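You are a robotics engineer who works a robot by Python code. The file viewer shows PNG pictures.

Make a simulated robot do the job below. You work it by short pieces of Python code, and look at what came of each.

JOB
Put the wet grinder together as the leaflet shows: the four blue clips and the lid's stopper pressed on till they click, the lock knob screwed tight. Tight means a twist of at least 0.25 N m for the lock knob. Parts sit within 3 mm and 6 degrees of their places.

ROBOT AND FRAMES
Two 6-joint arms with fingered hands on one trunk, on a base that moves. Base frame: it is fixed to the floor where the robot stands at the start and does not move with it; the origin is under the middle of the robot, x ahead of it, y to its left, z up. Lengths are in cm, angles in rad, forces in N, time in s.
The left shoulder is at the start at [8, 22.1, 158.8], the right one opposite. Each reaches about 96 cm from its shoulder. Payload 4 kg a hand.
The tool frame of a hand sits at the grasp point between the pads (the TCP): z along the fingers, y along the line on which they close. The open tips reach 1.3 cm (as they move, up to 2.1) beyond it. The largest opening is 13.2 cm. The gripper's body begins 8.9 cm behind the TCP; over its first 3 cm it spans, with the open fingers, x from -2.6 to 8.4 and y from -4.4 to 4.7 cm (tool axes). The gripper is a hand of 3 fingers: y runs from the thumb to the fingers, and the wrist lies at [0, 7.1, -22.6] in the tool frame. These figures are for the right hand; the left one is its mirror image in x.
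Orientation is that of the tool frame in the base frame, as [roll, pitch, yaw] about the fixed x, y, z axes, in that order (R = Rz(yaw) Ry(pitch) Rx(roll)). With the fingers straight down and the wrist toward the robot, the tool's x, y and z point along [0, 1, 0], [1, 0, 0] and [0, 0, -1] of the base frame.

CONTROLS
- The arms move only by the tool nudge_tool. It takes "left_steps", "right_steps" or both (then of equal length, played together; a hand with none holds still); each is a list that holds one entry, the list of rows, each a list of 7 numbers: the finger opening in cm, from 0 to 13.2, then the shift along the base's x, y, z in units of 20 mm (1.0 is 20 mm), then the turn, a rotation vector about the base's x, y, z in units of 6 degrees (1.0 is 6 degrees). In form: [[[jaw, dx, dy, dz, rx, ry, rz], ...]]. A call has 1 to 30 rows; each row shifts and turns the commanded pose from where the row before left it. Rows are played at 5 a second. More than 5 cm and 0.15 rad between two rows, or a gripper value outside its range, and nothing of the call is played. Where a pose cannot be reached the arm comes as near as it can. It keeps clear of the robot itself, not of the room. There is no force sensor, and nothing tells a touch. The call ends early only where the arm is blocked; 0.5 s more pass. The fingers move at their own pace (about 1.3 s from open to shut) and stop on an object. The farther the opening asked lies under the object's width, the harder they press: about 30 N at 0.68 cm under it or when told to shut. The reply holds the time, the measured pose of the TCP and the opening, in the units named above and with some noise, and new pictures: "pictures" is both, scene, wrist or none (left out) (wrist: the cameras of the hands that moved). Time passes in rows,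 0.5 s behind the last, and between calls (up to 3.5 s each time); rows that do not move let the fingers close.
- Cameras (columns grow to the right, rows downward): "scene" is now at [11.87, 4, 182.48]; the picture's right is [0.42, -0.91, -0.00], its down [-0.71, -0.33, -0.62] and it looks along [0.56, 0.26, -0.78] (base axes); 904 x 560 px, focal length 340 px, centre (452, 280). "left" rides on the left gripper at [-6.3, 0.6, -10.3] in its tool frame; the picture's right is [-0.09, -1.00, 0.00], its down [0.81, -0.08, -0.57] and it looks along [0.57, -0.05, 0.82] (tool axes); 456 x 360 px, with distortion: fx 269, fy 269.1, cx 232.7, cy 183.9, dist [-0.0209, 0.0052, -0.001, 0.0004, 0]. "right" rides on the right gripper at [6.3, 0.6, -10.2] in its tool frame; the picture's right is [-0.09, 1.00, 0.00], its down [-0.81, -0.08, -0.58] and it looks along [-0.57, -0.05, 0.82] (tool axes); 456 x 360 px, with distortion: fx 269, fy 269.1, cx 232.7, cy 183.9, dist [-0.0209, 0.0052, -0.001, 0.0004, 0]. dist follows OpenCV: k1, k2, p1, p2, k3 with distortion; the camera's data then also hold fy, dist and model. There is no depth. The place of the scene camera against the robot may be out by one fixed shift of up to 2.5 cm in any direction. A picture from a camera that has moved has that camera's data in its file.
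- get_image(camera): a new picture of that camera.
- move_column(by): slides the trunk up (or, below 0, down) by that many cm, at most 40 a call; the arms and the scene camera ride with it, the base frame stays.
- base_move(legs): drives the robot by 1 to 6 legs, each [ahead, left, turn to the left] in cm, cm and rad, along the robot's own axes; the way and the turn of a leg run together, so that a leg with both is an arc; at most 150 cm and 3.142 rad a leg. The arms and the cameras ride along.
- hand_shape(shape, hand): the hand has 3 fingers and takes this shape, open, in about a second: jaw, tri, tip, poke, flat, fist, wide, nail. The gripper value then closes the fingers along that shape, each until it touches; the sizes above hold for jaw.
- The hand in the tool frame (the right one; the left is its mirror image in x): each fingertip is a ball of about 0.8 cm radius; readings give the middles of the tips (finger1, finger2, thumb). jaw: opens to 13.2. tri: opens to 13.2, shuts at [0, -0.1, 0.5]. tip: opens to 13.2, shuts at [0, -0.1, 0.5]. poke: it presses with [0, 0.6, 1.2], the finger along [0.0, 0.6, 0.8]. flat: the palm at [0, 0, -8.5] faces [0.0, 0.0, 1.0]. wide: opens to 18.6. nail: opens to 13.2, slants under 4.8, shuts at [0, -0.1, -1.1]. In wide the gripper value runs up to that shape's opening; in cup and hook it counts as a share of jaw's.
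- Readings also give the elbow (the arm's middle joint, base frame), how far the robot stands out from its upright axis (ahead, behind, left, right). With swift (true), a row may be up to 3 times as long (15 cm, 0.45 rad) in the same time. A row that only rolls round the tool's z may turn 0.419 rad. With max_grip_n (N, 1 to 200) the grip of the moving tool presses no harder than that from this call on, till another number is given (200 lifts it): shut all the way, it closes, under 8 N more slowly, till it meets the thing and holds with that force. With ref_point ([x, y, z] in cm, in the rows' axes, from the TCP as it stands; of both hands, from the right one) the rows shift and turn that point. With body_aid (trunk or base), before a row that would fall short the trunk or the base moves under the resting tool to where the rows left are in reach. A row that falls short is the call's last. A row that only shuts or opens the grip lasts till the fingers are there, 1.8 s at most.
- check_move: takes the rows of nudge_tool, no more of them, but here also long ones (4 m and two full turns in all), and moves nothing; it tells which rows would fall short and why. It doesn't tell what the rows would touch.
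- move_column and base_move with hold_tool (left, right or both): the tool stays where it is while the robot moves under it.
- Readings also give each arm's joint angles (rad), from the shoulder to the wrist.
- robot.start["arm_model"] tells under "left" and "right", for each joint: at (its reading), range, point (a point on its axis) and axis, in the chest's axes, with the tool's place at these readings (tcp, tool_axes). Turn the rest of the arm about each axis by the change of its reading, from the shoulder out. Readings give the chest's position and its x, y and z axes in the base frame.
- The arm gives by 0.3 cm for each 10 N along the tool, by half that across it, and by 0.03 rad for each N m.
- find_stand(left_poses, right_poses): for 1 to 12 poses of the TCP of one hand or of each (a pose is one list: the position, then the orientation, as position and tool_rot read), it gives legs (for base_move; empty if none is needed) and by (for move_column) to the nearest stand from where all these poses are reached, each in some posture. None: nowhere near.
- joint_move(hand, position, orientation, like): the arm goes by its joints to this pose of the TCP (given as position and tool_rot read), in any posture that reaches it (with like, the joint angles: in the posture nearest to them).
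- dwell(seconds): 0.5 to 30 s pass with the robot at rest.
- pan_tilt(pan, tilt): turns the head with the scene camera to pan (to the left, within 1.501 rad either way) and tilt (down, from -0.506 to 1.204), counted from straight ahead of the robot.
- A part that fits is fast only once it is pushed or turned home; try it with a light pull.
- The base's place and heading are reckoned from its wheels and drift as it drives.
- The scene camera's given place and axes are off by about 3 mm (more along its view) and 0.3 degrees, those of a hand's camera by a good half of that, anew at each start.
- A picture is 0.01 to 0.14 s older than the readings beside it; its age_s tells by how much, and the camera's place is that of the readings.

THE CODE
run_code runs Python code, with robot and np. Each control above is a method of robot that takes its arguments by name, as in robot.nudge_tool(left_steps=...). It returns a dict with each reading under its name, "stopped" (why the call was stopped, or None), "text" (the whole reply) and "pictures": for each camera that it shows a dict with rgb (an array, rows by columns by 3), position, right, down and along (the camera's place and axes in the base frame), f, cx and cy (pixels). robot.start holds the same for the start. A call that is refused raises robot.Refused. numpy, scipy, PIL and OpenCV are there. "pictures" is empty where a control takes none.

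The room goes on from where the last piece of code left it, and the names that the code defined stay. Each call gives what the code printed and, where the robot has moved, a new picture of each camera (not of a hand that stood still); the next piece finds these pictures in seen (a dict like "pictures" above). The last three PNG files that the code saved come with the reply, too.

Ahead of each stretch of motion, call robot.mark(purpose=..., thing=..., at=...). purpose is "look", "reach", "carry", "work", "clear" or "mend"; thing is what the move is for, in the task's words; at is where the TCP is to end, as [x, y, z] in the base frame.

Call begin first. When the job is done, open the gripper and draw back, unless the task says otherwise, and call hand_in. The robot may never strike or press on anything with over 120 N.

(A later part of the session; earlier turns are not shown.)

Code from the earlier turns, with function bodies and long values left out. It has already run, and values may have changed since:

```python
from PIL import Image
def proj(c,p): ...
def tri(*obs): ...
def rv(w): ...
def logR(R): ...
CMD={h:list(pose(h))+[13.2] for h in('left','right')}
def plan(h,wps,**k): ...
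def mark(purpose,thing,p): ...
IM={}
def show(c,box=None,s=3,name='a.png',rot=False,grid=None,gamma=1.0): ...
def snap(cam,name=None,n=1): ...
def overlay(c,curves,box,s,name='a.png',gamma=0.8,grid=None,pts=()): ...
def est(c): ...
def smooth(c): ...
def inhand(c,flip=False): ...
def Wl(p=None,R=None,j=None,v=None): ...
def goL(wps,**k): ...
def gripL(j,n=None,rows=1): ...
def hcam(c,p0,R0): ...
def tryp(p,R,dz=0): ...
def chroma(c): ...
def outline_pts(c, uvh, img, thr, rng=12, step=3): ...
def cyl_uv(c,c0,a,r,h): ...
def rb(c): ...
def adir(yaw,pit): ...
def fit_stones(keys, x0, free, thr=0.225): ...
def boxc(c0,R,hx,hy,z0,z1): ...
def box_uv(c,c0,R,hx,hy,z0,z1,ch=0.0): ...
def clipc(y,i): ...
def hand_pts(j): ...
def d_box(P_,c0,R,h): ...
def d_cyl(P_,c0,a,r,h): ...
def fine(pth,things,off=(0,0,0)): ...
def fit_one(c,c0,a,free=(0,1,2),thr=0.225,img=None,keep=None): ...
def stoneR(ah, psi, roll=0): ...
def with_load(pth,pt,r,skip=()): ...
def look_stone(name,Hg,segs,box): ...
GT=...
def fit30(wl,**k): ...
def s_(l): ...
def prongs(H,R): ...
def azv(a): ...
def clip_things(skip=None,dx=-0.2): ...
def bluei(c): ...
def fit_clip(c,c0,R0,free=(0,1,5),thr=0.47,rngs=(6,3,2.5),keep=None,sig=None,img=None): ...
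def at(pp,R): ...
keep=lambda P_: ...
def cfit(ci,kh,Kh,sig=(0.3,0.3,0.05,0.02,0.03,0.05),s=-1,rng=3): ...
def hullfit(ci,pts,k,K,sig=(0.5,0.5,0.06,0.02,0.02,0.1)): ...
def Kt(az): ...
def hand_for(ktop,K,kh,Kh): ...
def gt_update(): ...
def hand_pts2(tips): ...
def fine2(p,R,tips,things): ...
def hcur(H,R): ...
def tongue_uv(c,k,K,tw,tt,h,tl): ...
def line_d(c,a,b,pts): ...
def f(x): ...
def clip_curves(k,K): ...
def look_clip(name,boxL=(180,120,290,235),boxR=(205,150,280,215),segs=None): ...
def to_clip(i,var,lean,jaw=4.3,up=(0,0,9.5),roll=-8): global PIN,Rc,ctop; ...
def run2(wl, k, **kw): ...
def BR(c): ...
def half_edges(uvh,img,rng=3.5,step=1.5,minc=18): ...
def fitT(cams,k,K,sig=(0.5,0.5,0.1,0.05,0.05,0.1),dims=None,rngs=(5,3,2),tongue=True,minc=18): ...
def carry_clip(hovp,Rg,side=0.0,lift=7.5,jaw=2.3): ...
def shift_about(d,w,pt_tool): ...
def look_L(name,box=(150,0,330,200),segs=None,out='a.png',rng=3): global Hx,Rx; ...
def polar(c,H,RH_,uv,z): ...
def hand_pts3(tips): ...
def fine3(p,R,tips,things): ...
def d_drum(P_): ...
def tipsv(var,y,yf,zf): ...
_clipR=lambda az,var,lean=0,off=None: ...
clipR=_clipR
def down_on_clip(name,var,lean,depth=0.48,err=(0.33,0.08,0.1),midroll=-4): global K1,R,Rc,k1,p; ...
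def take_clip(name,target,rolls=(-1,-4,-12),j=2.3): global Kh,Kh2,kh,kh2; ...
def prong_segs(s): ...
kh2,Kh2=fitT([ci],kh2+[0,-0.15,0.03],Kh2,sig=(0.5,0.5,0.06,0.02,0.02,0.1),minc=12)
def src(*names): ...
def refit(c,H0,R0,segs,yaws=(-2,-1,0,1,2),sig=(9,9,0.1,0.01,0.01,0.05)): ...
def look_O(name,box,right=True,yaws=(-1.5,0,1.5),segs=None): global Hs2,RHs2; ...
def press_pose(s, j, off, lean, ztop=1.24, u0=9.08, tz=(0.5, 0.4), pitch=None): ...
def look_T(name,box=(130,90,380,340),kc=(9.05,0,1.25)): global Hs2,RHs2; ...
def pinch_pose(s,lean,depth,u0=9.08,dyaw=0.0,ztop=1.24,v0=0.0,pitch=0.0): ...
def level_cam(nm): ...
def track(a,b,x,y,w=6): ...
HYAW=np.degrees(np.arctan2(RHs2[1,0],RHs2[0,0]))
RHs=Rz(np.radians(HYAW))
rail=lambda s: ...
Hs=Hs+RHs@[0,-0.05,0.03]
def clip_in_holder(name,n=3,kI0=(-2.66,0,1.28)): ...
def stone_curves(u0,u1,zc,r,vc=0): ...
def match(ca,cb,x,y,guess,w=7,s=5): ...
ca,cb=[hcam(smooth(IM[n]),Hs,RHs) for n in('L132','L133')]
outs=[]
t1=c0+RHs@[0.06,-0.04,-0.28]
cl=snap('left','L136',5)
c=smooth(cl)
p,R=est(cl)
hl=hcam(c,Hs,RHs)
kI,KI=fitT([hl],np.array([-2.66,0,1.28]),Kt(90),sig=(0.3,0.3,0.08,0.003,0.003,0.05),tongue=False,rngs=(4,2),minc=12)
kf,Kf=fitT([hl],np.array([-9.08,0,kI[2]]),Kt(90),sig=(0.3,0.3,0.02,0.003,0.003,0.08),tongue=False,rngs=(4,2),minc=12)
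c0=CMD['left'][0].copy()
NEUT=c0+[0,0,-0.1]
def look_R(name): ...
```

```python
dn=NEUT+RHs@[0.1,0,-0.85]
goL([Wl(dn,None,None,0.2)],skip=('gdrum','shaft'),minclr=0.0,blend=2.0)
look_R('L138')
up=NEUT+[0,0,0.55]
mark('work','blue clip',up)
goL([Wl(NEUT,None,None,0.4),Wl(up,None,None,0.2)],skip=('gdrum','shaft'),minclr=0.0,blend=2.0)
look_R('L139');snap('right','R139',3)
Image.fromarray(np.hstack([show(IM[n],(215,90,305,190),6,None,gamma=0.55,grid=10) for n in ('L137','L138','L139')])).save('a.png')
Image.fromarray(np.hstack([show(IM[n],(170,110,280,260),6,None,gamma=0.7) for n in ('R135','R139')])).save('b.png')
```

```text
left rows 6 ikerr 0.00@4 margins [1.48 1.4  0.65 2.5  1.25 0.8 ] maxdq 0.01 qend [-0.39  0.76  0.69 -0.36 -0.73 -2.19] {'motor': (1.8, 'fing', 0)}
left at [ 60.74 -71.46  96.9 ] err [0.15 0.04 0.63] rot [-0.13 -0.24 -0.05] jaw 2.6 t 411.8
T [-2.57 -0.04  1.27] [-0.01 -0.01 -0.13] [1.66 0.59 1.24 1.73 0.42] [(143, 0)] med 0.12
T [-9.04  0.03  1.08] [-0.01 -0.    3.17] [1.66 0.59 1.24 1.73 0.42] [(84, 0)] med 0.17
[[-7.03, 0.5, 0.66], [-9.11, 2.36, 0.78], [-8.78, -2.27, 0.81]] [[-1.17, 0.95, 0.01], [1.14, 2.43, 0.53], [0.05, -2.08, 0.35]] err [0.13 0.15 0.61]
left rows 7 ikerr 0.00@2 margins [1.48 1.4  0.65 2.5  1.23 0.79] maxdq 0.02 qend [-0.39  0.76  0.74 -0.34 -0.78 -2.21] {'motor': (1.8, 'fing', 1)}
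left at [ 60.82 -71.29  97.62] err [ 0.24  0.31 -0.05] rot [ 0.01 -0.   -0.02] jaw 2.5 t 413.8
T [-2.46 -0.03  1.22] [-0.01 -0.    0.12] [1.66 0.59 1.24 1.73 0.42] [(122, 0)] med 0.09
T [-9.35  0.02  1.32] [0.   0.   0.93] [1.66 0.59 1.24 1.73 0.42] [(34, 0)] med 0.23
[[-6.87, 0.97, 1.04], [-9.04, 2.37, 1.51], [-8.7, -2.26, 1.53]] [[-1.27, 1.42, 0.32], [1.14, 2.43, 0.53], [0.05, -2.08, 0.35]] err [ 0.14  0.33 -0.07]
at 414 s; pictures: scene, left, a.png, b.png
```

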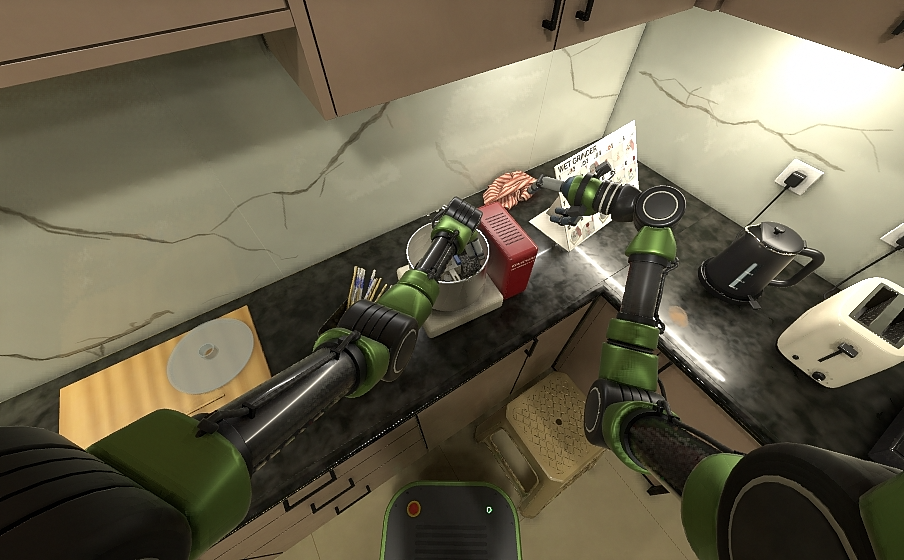

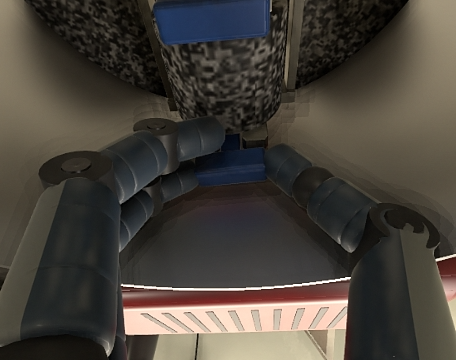

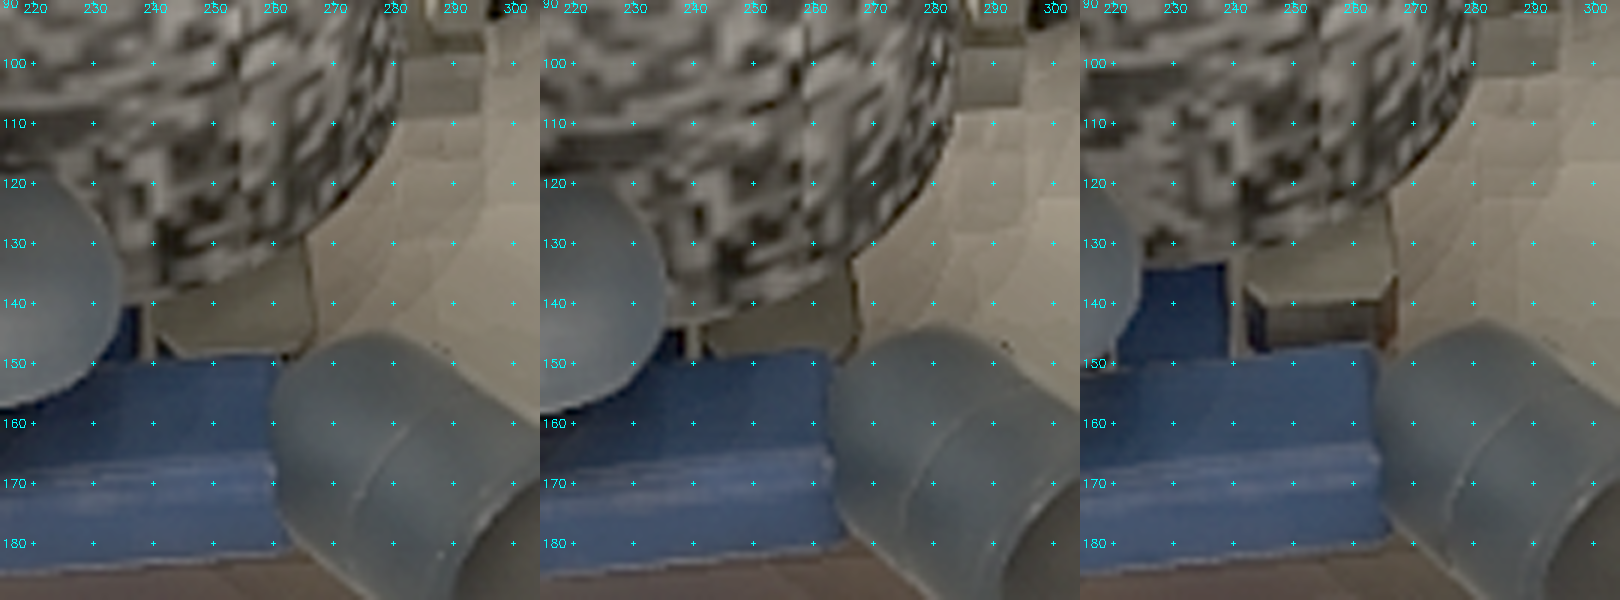

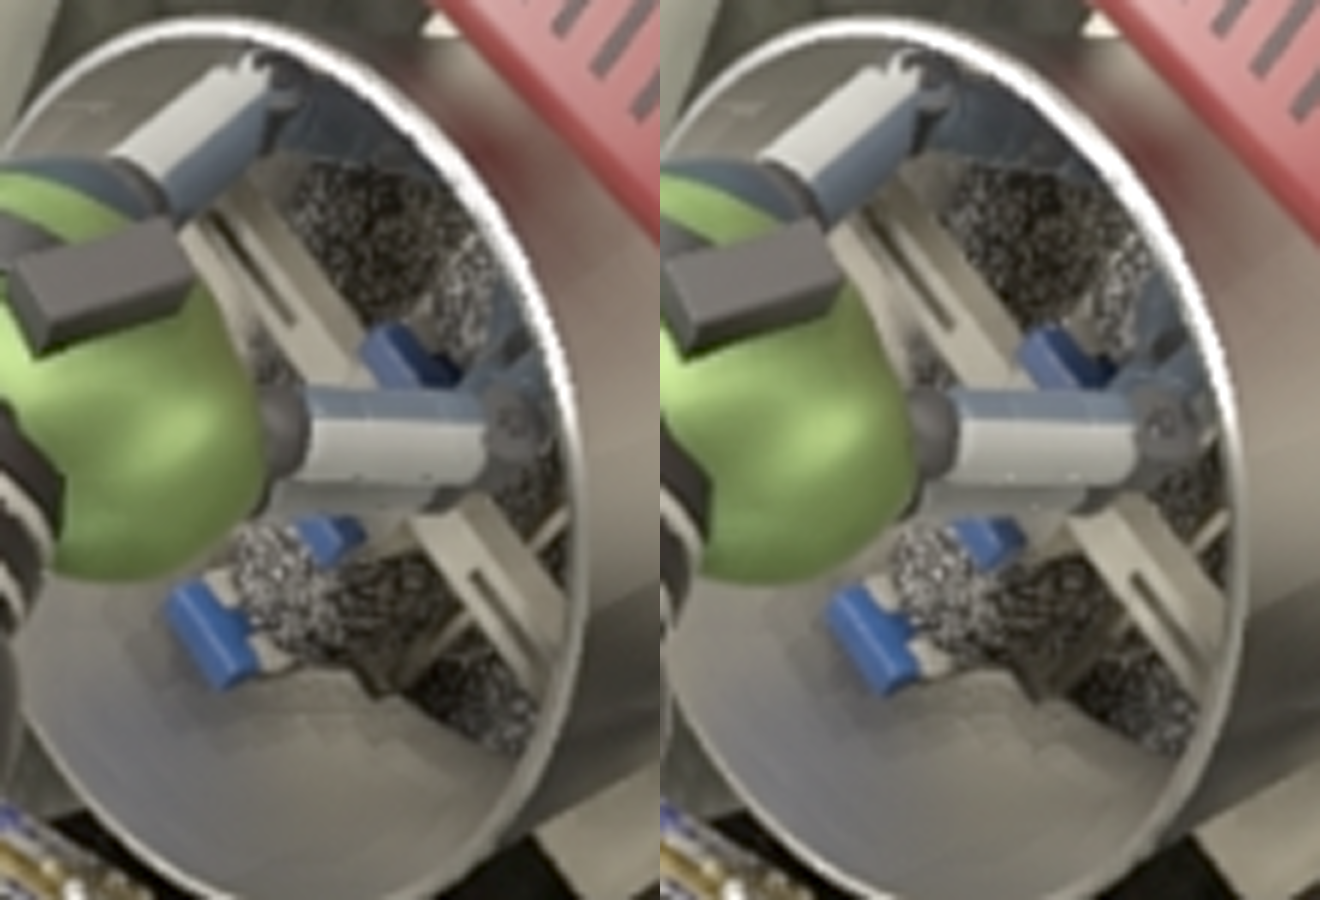

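```python
c0=CMD['left'][0].copy();tp=c0+RHs@[0.0,0,1.7]
mark('mend','blue clip',tp)
goL([Wl(tp,None,None,0.5)],skip=('gdrum','shaft'),minclr=0.0,blend=2.0)
cl=snap('left','L140',5);c=smooth(cl);p,R=est(cl);hl=hcam(c,Hs,RHs);ci=inhand(cl)
kI,KI=fitT([hl],np.array([-2.66,0,1.28]),Kt(90),sig=(0.3,0.3,0.08,0.003,0.003,0.05),tongue=False,rngs=(4,2),minc=12)
print(RHs.T@(p+R@kh2-Hs),p-CMD['left'][0],cl['tips'].tolist())
def line_ang(c,x0,x1,y0,y1):
    im=BR(c);xs=np.arange(x0,x1);ys=[]
    for x in xs:
        col=im[y0:y1,x].astype(float);g=-np.gradient(col);i=g.argmax();w=np.maximum(g[max(i-2,0):i+3],0);ys.append(y0+(np.arange(max(i-2,0),min(i+3,len(g)))*w).sum()/w.sum())
    k=np.polyfit(xs,ys,1);return round(float(np.degrees(np.arctan(k[0]))),2),round(float(np.polyval(k,230)),2)
for n in ('L130','L132','L133','L134','L135','L136','L137','L138','L139','L140'): print(n,line_ang(IM[n],203,258,176,192),line_ang(IM[n],185,255,*( (15,35) if n in('L132','L140') else (32,62))) if n!='L130' else '')
overlay(hl,prongs(np.zeros(3),np.eye(3))+clip_curves(RHs.T@(p+R@kh2-Hs),RHs.T@R@Kh2),(170,90,300,200),8,'a.png',gamma=0.55,grid=10);
```

```text
left rows 6 ikerr 0.00@2 margins [1.48 1.42 0.73 2.52 1.17 0.76] maxdq 0.02 qend [-0.39  0.74  0.83 -0.32 -0.84 -2.24] {'motor': (2.0, 'tip', 5)}
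left at [ 60.75 -71.51  99.42] err [0.17 0.1  0.05] rot [ 0.01 -0.   -0.02] jaw 2.47 t 415.6
T [-2.57 -0.14  1.35] [0.   0.   0.17] [1.66 0.59 1.24 1.73 0.42] [(83, 0)] med 0.09
[-9.05 -0.02  3.63] [0.17 0.2  0.04] [[-1.22, 1.57, 0.36], [1.21, 2.33, 0.63], [0.05, -2.23, 0.43]]
L130 (-2.81, 183.61) 
L132 (-3.98, 183.6) (-4.52, 22.56)
L133 (-3.99, 183.54) (-4.45, 44.47)
L134 (-4.36, 183.27) (-4.92, 49.13)
L135 (-4.32, 182.84) (-4.42, 41.85)
L136 (-3.2, 181.22) (-4.46, 48.05)
L137 (-3.97, 183.85) (-4.38, 46.97)
L138 (-5.3, 183.74) (-4.73, 52.66)
L139 (-5.62, 183.42) (-4.92, 39.1)
L140 (-5.68, 183.16) (-4.61, 16.75)
at 416 s; pictures: scene, left, a.png
```

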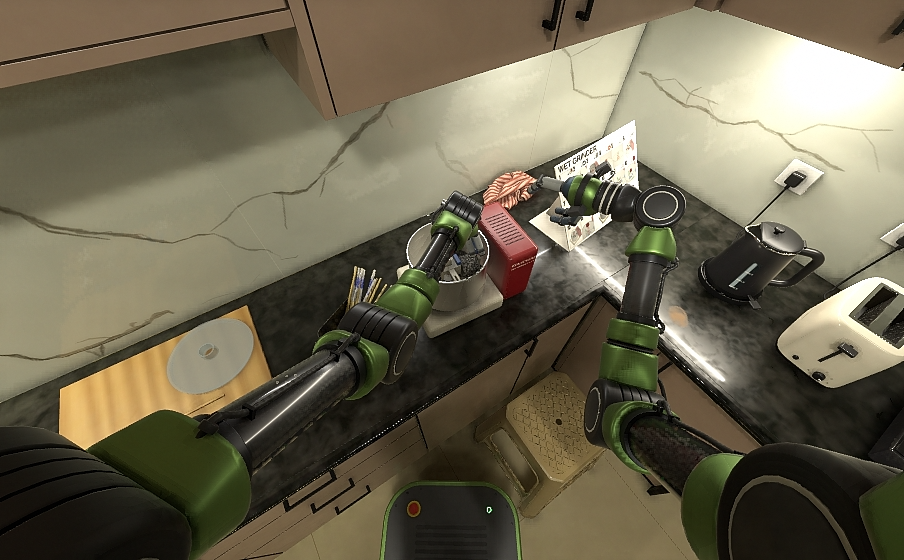

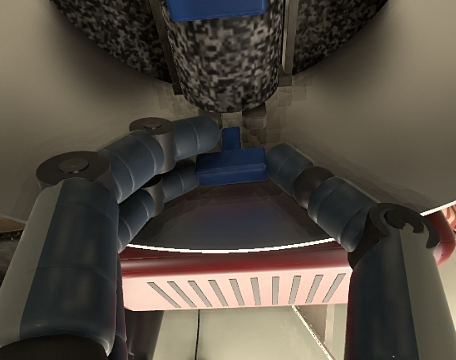

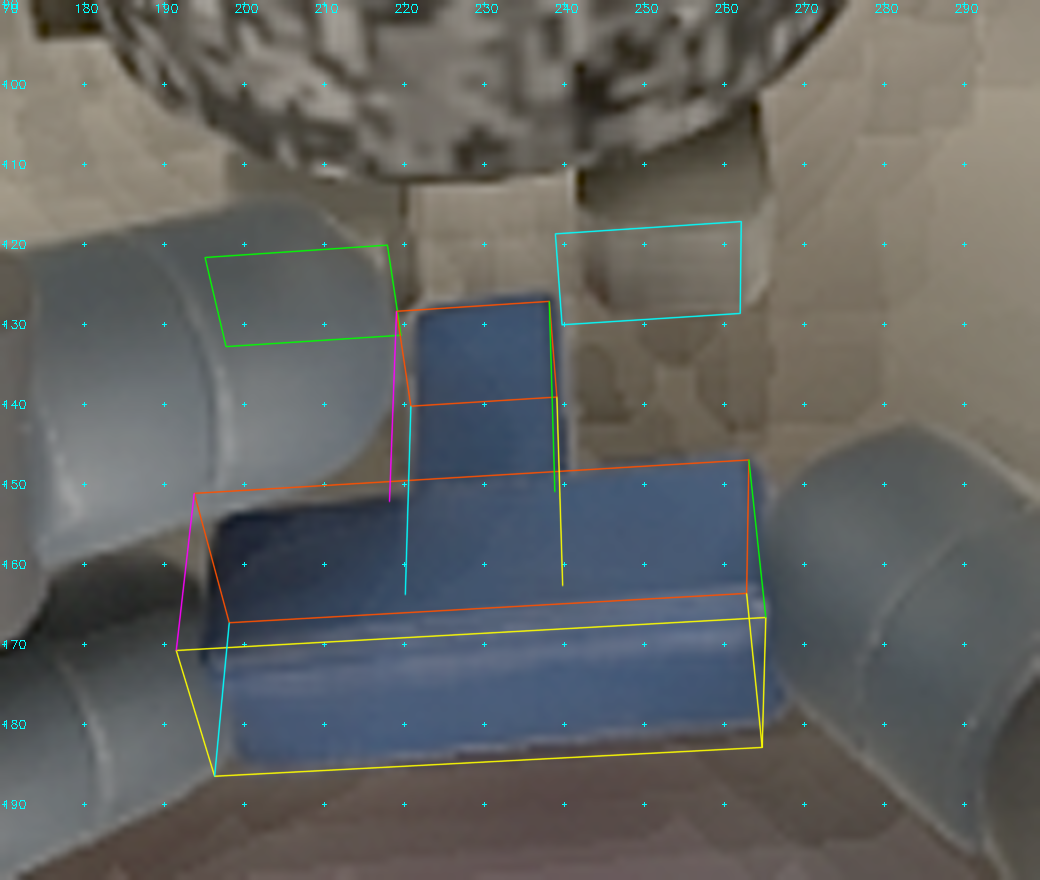

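```python
kh2,Kh2=fitT([ci],kh2,Kh2,sig=(0.2,0.3,0.06,0.03,0.03,0.1))
K=RHs.T@R@Kh2;print('turn',np.degrees(logR(K@Kt(90).T)),RHs.T@(p+R@kh2-Hs))
pn,Rn_=shift_about(RHs@[0.03,-0.05,0],np.radians([0,0,-2.4]),kh2)
NEUT=pn+[0,0,NEUT[2]-pn[2]];dn=NEUT+RHs@[0.08,0,-1.05]
print(fine3(NEUT+[0.17,0.2,0],Rn_,cl['tips'],GT))
mark('work','blue clip',dn)
goL([Wl(pn+[0,0,-0.2],Rn_,None,0.2),Wl(NEUT+[0,0,0.2],Rn_,None,0.45)],skip=('gdrum','shaft'),minclr=0.0,blend=2.0)
look_R('L141');print(line_ang(IM['L141'],203,258,176,192))
Image.fromarray(np.hstack([show(IM[n],(180,100,290,200),7,None,gamma=0.55,grid=10) for n in ('L136','L141')])).save('a.png')
```

```text
T [0.73 0.05 0.2 ] [ 0.22 -1.68 -3.66] [1.66 0.59 1.24 1.73 0.42] [(94, 30)] med 0.19
turn [ 0.56 -1.67  3.61] [-9.08 -0.1   3.6 ]
{'drum': (-0.03, 'th', 15), 'shaft': (3.81, 'cam', 2), 'hub': (3.53, 'f-', 6), 'rails': (4.42, 'th', 0), 'forks': (0.29, 'f+', 0), 'stones': (0.05, 'f-', 0), 'clipLi': (6.14, 'cam', 2), 'clipRi': (2.21, 'f-', 8), 'clipLo': (8.4, 'cam', 2)}
left rows 7 ikerr 0.00@6 margins [1.48 1.41 0.7  2.55 1.18 0.7 ] maxdq 0.04 qend [-0.38  0.76  0.73 -0.3  -0.75 -2.28] {'motor': (1.7, 'fing', 5)}
left at [ 60.9  -71.4   97.37] err [0.23 0.19 0.05] rot [ 0.12 -0.04  0.03] jaw 2.47 t 417.7
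T [-2.53 -0.12  1.32] [ 0.01 -0.    0.38] [1.66 0.59 1.24 1.73 0.42] [(131, 0)] med 0.09
T [-9.21 -0.15  1.39] [-0.02 -0.    2.32] [1.66 0.59 1.24 1.73 0.42] [(87, 0)] med 0.25
[[-6.97, 0.75, 0.75], [-9.1, 2.19, 1.16], [-8.8, -2.49, 1.22]] [[-1.22, 1.43, 0.4], [1.19, 2.39, 0.67], [-0.04, -2.13, 0.39]] err [0.23 0.21 0.05]
(-5.59, 183.33)
at 418 s; pictures: scene, left, a.png
```

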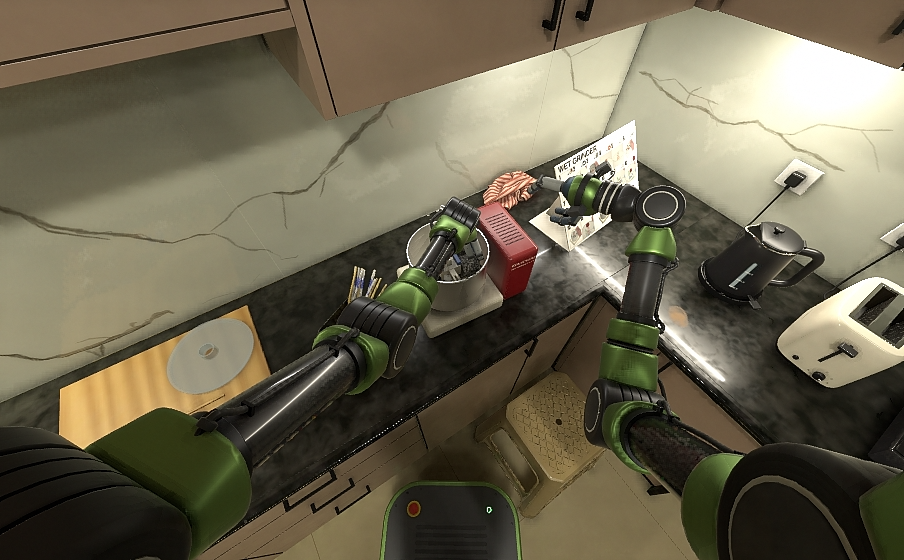

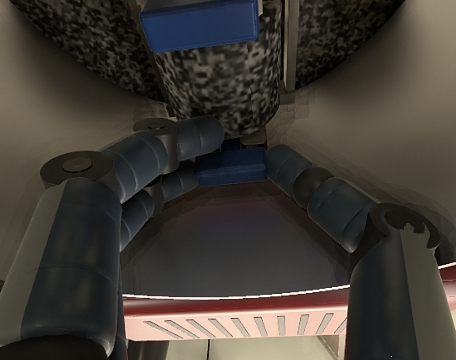

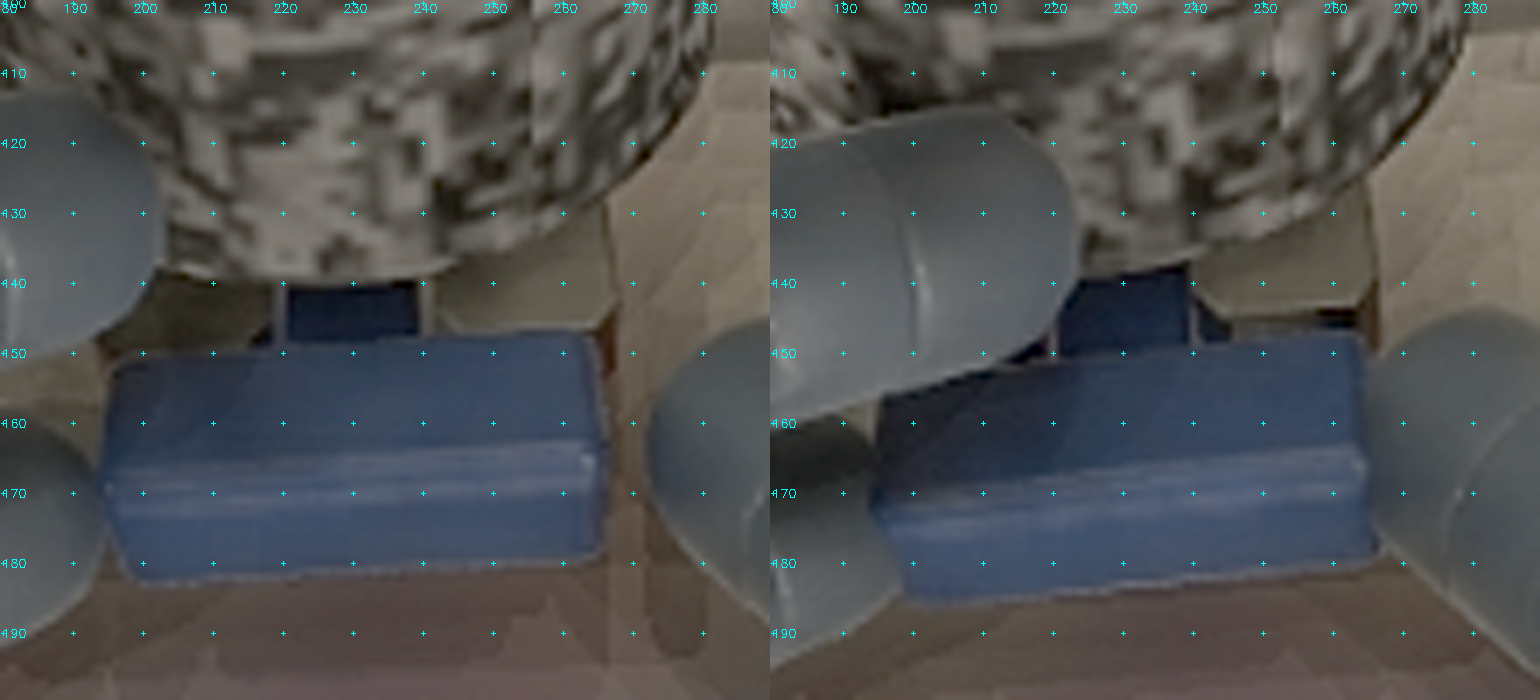

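```python
goL([Wl(dn,None,None,0.2)],skip=('gdrum','shaft'),minclr=0.0,blend=2.0)
look_R('L142');print(line_ang(IM['L142'],203,258,176,192))
Image.fromarray(np.hstack([show(IM[n],(180,100,290,200),7,None,gamma=0.55,grid=10) for n in ('L138','L142')])).save('a.png')
```

```text
left rows 8 ikerr 0.00@1 margins [1.48 1.4  0.64 2.55 1.26 0.73] maxdq 0.01 qend [-0.38  0.77  0.67 -0.32 -0.7  -2.26] {'motor': (1.7, 'fing', 7)}
left at [ 61.08 -71.5   97.  ] err [0.4  0.01 0.93] rot [ 0.22 -0.26  0.02] jaw 2.52 t 419.8
T [-2.65 -0.23  1.24] [-0.    0.01  0.93] [1.66 0.59 1.24 1.73 0.42] [(76, 0)] med 0.09
T [-9.   -0.21  1.16] [ 0.   -0.    0.64] [1.66 0.59 1.24 1.73 0.42] [(56, 0)] med 0.14
[[-7.02, 0.27, 0.65], [-9.12, 2.05, 0.71], [-8.82, -2.64, 0.8]] [[-1.16, 1.09, 0.08], [1.19, 2.39, 0.67], [-0.04, -2.13, 0.39]] err [0.36 0.09 0.86]
(-5.45, 183.53)
at 420 s; pictures: scene, left, a.png
```

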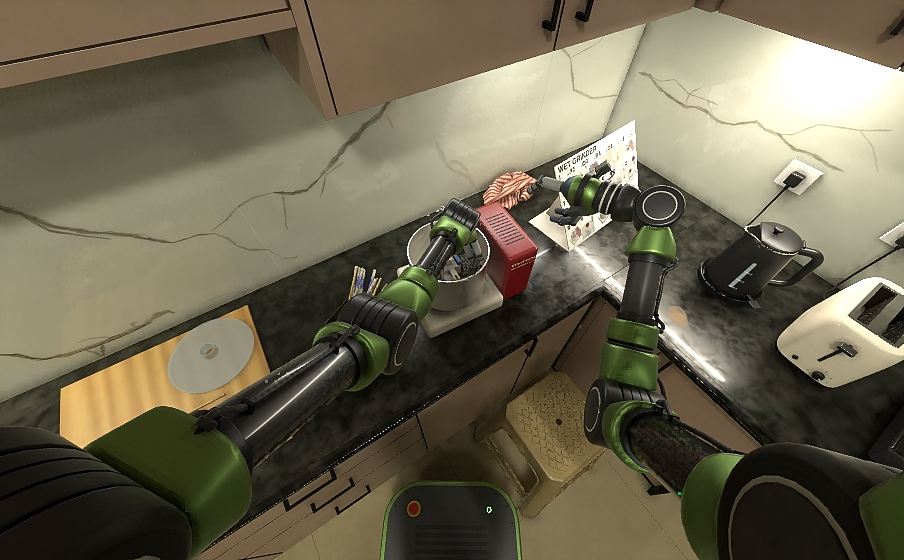

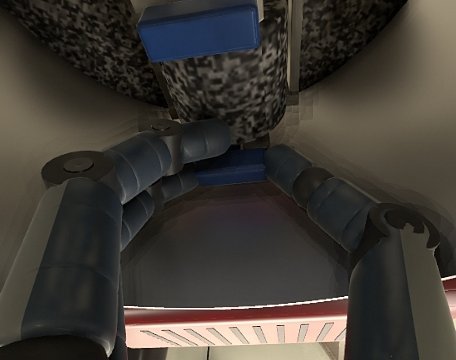

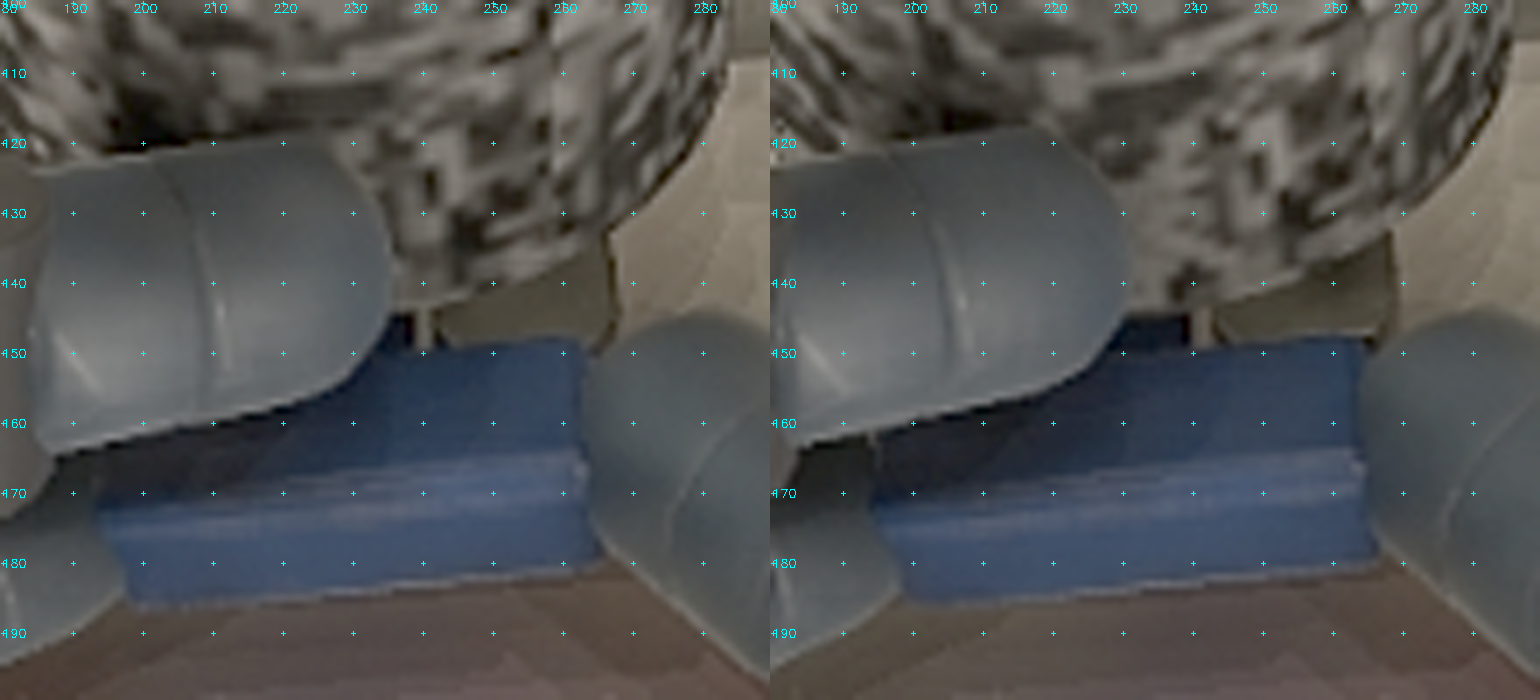

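```python
up=NEUT+[0,0,0.35]
mark('work','blue clip',up)
goL([Wl(NEUT,None,None,0.4),Wl(up,None,None,0.15)],skip=('gdrum','shaft'),minclr=0.0,blend=2.0)
look_R('L143');print(line_ang(IM['L143'],203,258,176,192))
Image.fromarray(np.hstack([show(IM[n],(215,90,305,190),6,None,gamma=0.55,grid=10) for n in ('L141','L142','L143')])).save('a.png')
```

```text
left rows 7 ikerr 0.00@1 margins [1.49 1.38 0.62 2.55 1.26 0.72] maxdq 0.02 qend [-0.38  0.77  0.71 -0.3  -0.75 -2.28] {'motor': (1.7, 'fing', 3)}
left at [ 60.87 -71.48  97.5 ] err [0.21 0.12 0.03] rot [ 0.24 -0.03  0.01] jaw 2.37 t 421.8
T [-2.56 -0.04  1.31] [ 0.01 -0.    0.43] [1.66 0.59 1.24 1.73 0.42] [(128, 0)] med 0.13
T [-9.31 -0.05  1.44] [0.01 0.   2.85] [1.66 0.59 1.24 1.73 0.42] [(87, 0)] med 0.23
[[-6.94, 0.66, 1.0], [-9.13, 2.27, 1.27], [-8.84, -2.42, 1.33]] [[-1.27, 1.28, 0.25], [1.19, 2.39, 0.67], [-0.04, -2.13, 0.39]] err [0.16 0.19 0.01]
(-5.99, 183.25)
at 422 s; pictures: scene, left, a.png
```

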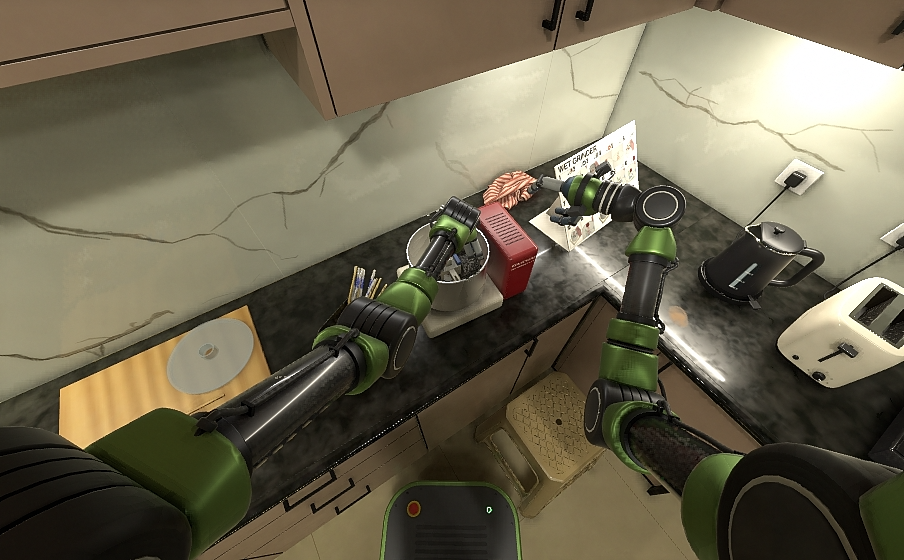

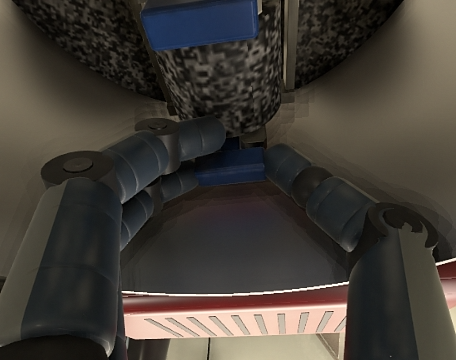

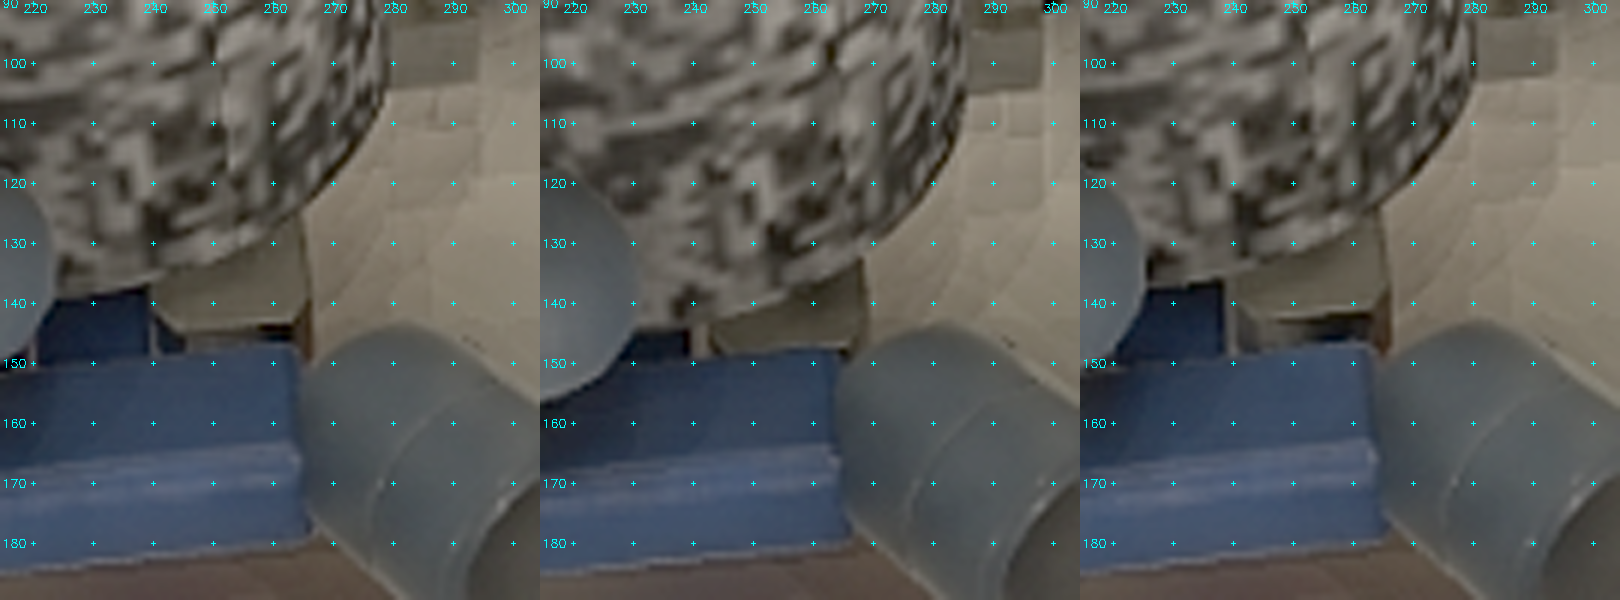

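```python
t1=NEUT+RHs@[0.06,0,0.1]
mark('mend','blue clip',t1)
goL([Wl(t1,None,None,0.2)],skip=('gdrum','shaft'),minclr=0.0,blend=1.0);gripL(3.45)
def look_F(name):
    cl=snap('left',name,5);c=smooth(cl);p,R=est(cl);hl=hcam(c,Hs,RHs)
    kI,KI=fitT([hl],np.array([-2.66,0,1.28]),Kt(90),sig=(0.3,0.3,0.08,0.003,0.003,0.05),tongue=False,rngs=(4,2),minc=12)
    kf,Kf=fitT([hl],kI+[-6.42,0,0],Kt(90),sig=(0.3,0.3,0.02,0.003,0.003,0.08),tongue=False,rngs=(4,2),minc=12)
    print(((p+cl['tips']@R.T-Hs)@RHs).round(2).tolist(),cl['tips'].tolist(),'err',p-CMD['left'][0]);return hl,kI,kf,Kf
hl,kI,kf,Kf=look_F('L144')
overlay(hl,clip_curves(kf,Kf)[:2],(160,90,310,210),7,'a.png',gamma=0.55,grid=10);
def one_tip(j,off,lean,pitch,kt,v0):
    R=rv(RHs[:,0]*np.radians(pitch))@clipR(HYAW+90,1,lean,off);T_=np.array([[-1.2,j/2+0.75,0.48],[1.2,j/2+0.75,0.5],[0,-j/2-0.8,0.38]])
    return Hs+RHs@(kt+[0,v0,0.8])-R@T_[1],R,T_
kt=np.array([kf[0],kf[1],kf[2]])
th={'drum':GT['drum'],'stones':GT['stones'],'shaft':GT['shaft']}
for j in (0.3,0.9):
  for off in (9,13):
    for lean in (13,16):
      for pitch in (0,-5,-9):
        p_,R_,T_=one_tip(j,off,lean,pitch,kt,0.4);p_=p_-[0,0,0.3]
        d_th=d_box((p_+T_[2:]@R_.T),Hs+RHs@(kt-[0,0,0.92]),RHs,[0.59,1.66,0.62])[0]-0.8
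        print(j,off,lean,pitch,{k:v[:2] for k,v in fine3(p_,R_,T_,th).items()},'thumb-clip %.2f'%d_th,[t[1] for t in tryp(p_-[0.2,0.1,0.8],R_)])
```

```text
left rows 2 ikerr 0.00@1 margins [1.48 1.41 0.71 2.56 1.25 0.72] maxdq 0.00 qend [-0.38  0.75  0.74 -0.3  -0.75 -2.28] {'motor': (1.7, 'fing', 0)}
left at [ 60.89 -71.28  97.26] err [0.21 0.26 0.04] rot [ 0.24 -0.03  0.01] jaw 2.57 t 422.9
grip 3.3 [[-1.21, 1.98, 0.31], [1.14, 2.65, 0.63], [-0.01, -2.54, 0.4]] None t 424.0
T [-2.52 -0.17  1.28] [-0.    0.    0.35] [1.66 0.59 1.24 1.73 0.42] [(138, 0)] med 0.17
T [-8.96 -0.19  1.28] [ 0.01 -0.    1.02] [1.66 0.59 1.24 1.73 0.42] [(102, 0)] med 0.16
[[-6.74, 1.29, 0.64], [-8.89, 2.44, 0.99], [-8.82, -2.88, 1.06]] [[-1.21, 1.98, 0.31], [1.14, 2.65, 0.63], [-0.01, -2.54, 0.4]] err [ 0.24  0.25 -0.03]
0.3 9 13 0 {'drum': (0.43, 'th'), 'stones': (0.67, 'f-'), 'shaft': (4.5, 'f-')} thumb-clip -0.02 [0.62]
0.3 9 13 -5 {'drum': (0.75, 'th'), 'stones': (0.71, 'f-'), 'shaft': (4.5, 'f-')} thumb-clip 0.14 [0.72]
0.3 9 13 -9 {'drum': (1.02, 'f+'), 'stones': (0.74, 'f-'), 'shaft': (4.5, 'f-')} thumb-clip 0.28 [0.77]
0.3 9 16 0 {'drum': (0.63, 'th'), 'stones': (0.55, 'f-'), 'shaft': (4.38, 'f-')} thumb-clip -0.07 [0.69]
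0.3 9 16 -5 {'drum': (0.92, 'th'), 'stones': (0.59, 'f-'), 'shaft': (4.38, 'f-')} thumb-clip 0.10 [0.77]
0.3 9 16 -9 {'drum': (1.02, 'f+'), 'stones': (0.62, 'f-'), 'shaft': (4.39, 'f-')} thumb-clip 0.23 [0.82]
0.3 13 13 0 {'drum': (0.11, 'th'), 'stones': (0.69, 'f-'), 'shaft': (4.34, 'f-')} thumb-clip -0.03 [0.64]
0.3 13 13 -5 {'drum': (0.47, 'th'), 'stones': (0.74, 'f-'), 'shaft': (4.34, 'f-')} thumb-clip 0.14 [0.73]
0.3 13 13 -9 {'drum': (0.73, 'th'), 'stones': (0.78, 'f-'), 'shaft': (4.34, 'f-')} thumb-clip 0.29 [0.79]
0.3 13 16 0 {'drum': (0.32, 'th'), 'stones': (0.57, 'f-'), 'shaft': (4.2, 'f-')} thumb-clip -0.07 [0.7]
0.3 13 16 -5 {'drum': (0.65, 'th'), 'stones': (0.62, 'f-'), 'shaft': (4.21, 'f-')} thumb-clip 0.10 [0.78]
0.3 13 16 -9 {'drum': (0.91, 'th'), 'stones': (0.67, 'f-'), 'shaft': (4.21, 'f-')} thumb-clip 0.25 [0.83]
0.9 9 13 0 {'drum': (0.15, 'th'), 'stones': (0.67, 'f-'), 'shaft': (4.49, 'f-')} thumb-clip 0.14 [0.6]
0.9 9 13 -5 {'drum': (0.51, 'th'), 'stones': (0.71, 'f-'), 'shaft': (4.49, 'f-')} thumb-clip 0.33 [0.7]
0.9 9 13 -9 {'drum': (0.79, 'th'), 'stones': (0.74, 'f-'), 'shaft': (4.49, 'f-')} thumb-clip 0.48 [0.76]
0.9 9 16 0 {'drum': (0.34, 'th'), 'stones': (0.55, 'f-'), 'shaft': (4.36, 'f-')} thumb-clip 0.11 [0.67]
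0.9 9 16 -5 {'drum': (0.67, 'th'), 'stones': (0.59, 'f-'), 'shaft': (4.36, 'f-')} thumb-clip 0.29 [0.76]
0.9 9 16 -9 {'drum': (0.96, 'th'), 'stones': (0.62, 'f-'), 'shaft': (4.36, 'f-')} thumb-clip 0.44 [0.81]
0.9 13 13 0 {'drum': (-0.18, 'th'), 'stones': (0.69, 'f-'), 'shaft': (4.34, 'f-')} thumb-clip 0.18 [0.61]
0.9 13 13 -5 {'drum': (0.24, 'th'), 'stones': (0.74, 'f-'), 'shaft': (4.34, 'f-')} thumb-clip 0.37 [0.71]
0.9 13 13 -9 {'drum': (0.49, 'th'), 'stones': (0.78, 'f-'), 'shaft': (4.34, 'f-')} thumb-clip 0.52 [0.77]
0.9 13 16 0 {'drum': (0.02, 'th'), 'stones': (0.57, 'f-'), 'shaft': (4.14, 'f-')} thumb-clip 0.16 [0.68]
0.9 13 16 -5 {'drum': (0.4, 'th'), 'stones': (0.62, 'f-'), 'shaft': (4.21, 'f-')} thumb-clip 0.34 [0.77]
0.9 13 16 -9 {'drum': (0.66, 'th'), 'stones': (0.67, 'f-'), 'shaft': (4.21, 'f-')} thumb-clip 0.50 [0.82]
at 424 s; pictures: scene, left, a.png
```

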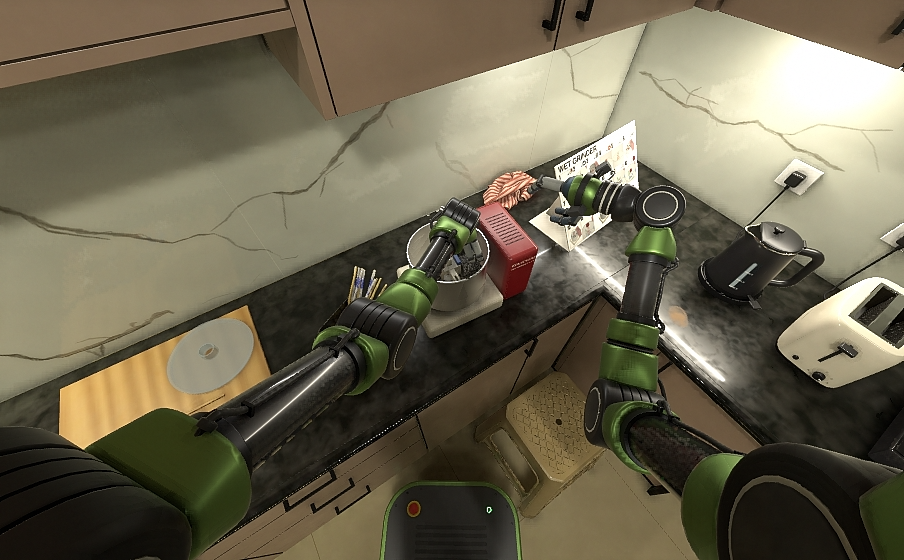

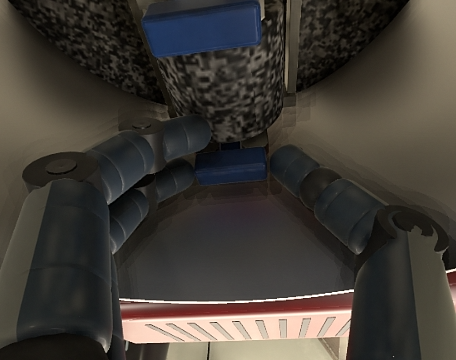

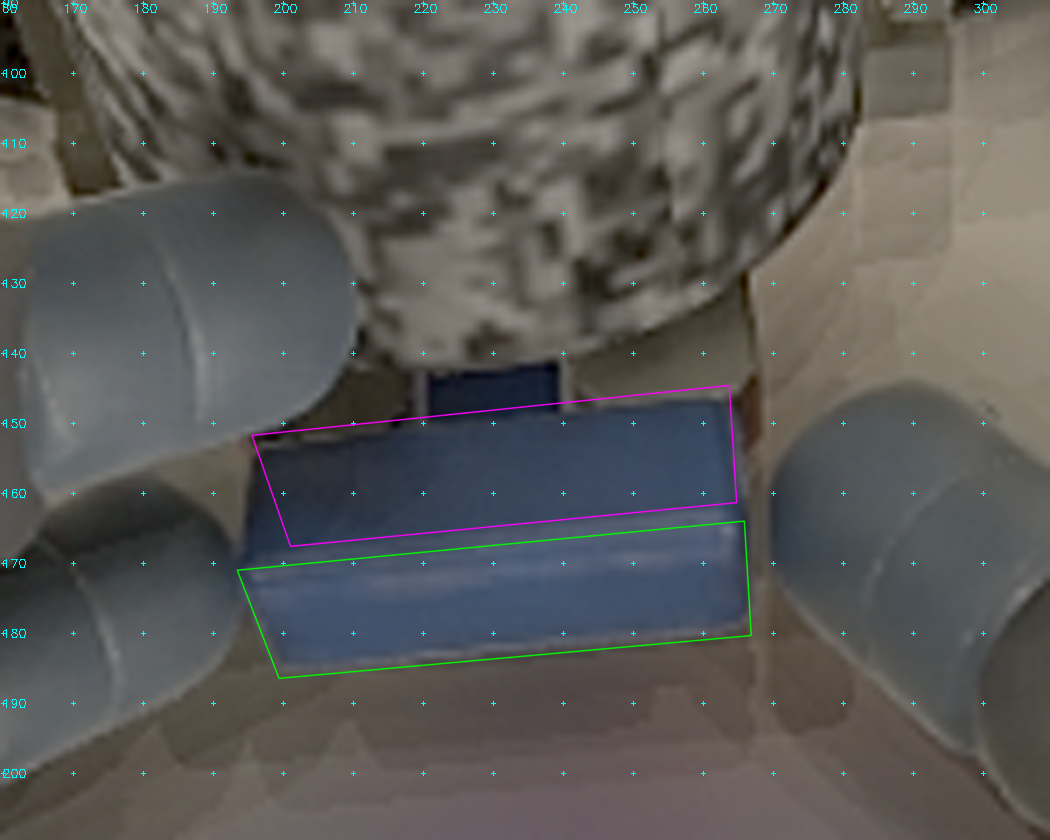

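```python
ERR=np.array([0.2,0.2,0.03])
pP,RP,TP=one_tip(0.9,9,15,-5,kt,0.3);c0=CMD['left'][0].copy();hov=pP-ERR+[0,0,0.75]
w1=Wl(c0+[0,0.1,1.7],None,None,0.6)
print(hov-c0)
fine(plan('left',[w1,Wl(hov,RP,3.45,0.5)],blend=2.0),{k:GT[k] for k in('drum','stones')},ERR)
mark('reach','blue clip',hov)
goL([w1,Wl(hov,RP,0.9,0.35)],skip=('gdrum','shaft'),minclr=0.0,blend=2.0,kw={'max_grip_n':200})
hl,kI,kf,Kf=look_F('L145')
overlay(hl,clip_curves(kI+[-6.44,-0.02,0],Kt(90))[:2],(160,70,310,210),7,'a.png',gamma=0.55,grid=10);
```

```text
[0.91 0.24 1.76]
{'drum': (-0.1, 'th', 0), 'stones': (0.49, 'f-', 0)}
left rows 8 ikerr 0.00@1 margins [1.46 1.41 0.71 2.39 1.2  0.7 ] maxdq 0.07 qend [-0.41  0.72  0.84 -0.47 -0.81 -2.17] {'motor': (1.7, 'fing', 0)}
left at [ 61.67 -71.2   99.08] err [0.08 0.1  0.11] rot [ 0.15  0.01 -0.29] jaw 1.02 t 426.0
T [-2.57 -0.07  1.31] [-0.   -0.    0.18] [1.66 0.59 1.24 1.73 0.42] [(107, 0)] med 0.08
T [-8.94 -0.09  1.31] [-0.   -0.   -2.46] [1.66 0.59 1.24 1.73 0.42] [(41, 0)] med 0.16
[[-6.8, -0.5, 2.44], [-9.03, 0.06, 2.91], [-8.22, -2.21, 3.06]] [[-1.14, 0.94, 0.39], [1.2, 1.08, 0.46], [0.05, -1.04, 0.3]] err [0.13 0.15 0.06]
at 426 s; pictures: scene, left, a.png
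```

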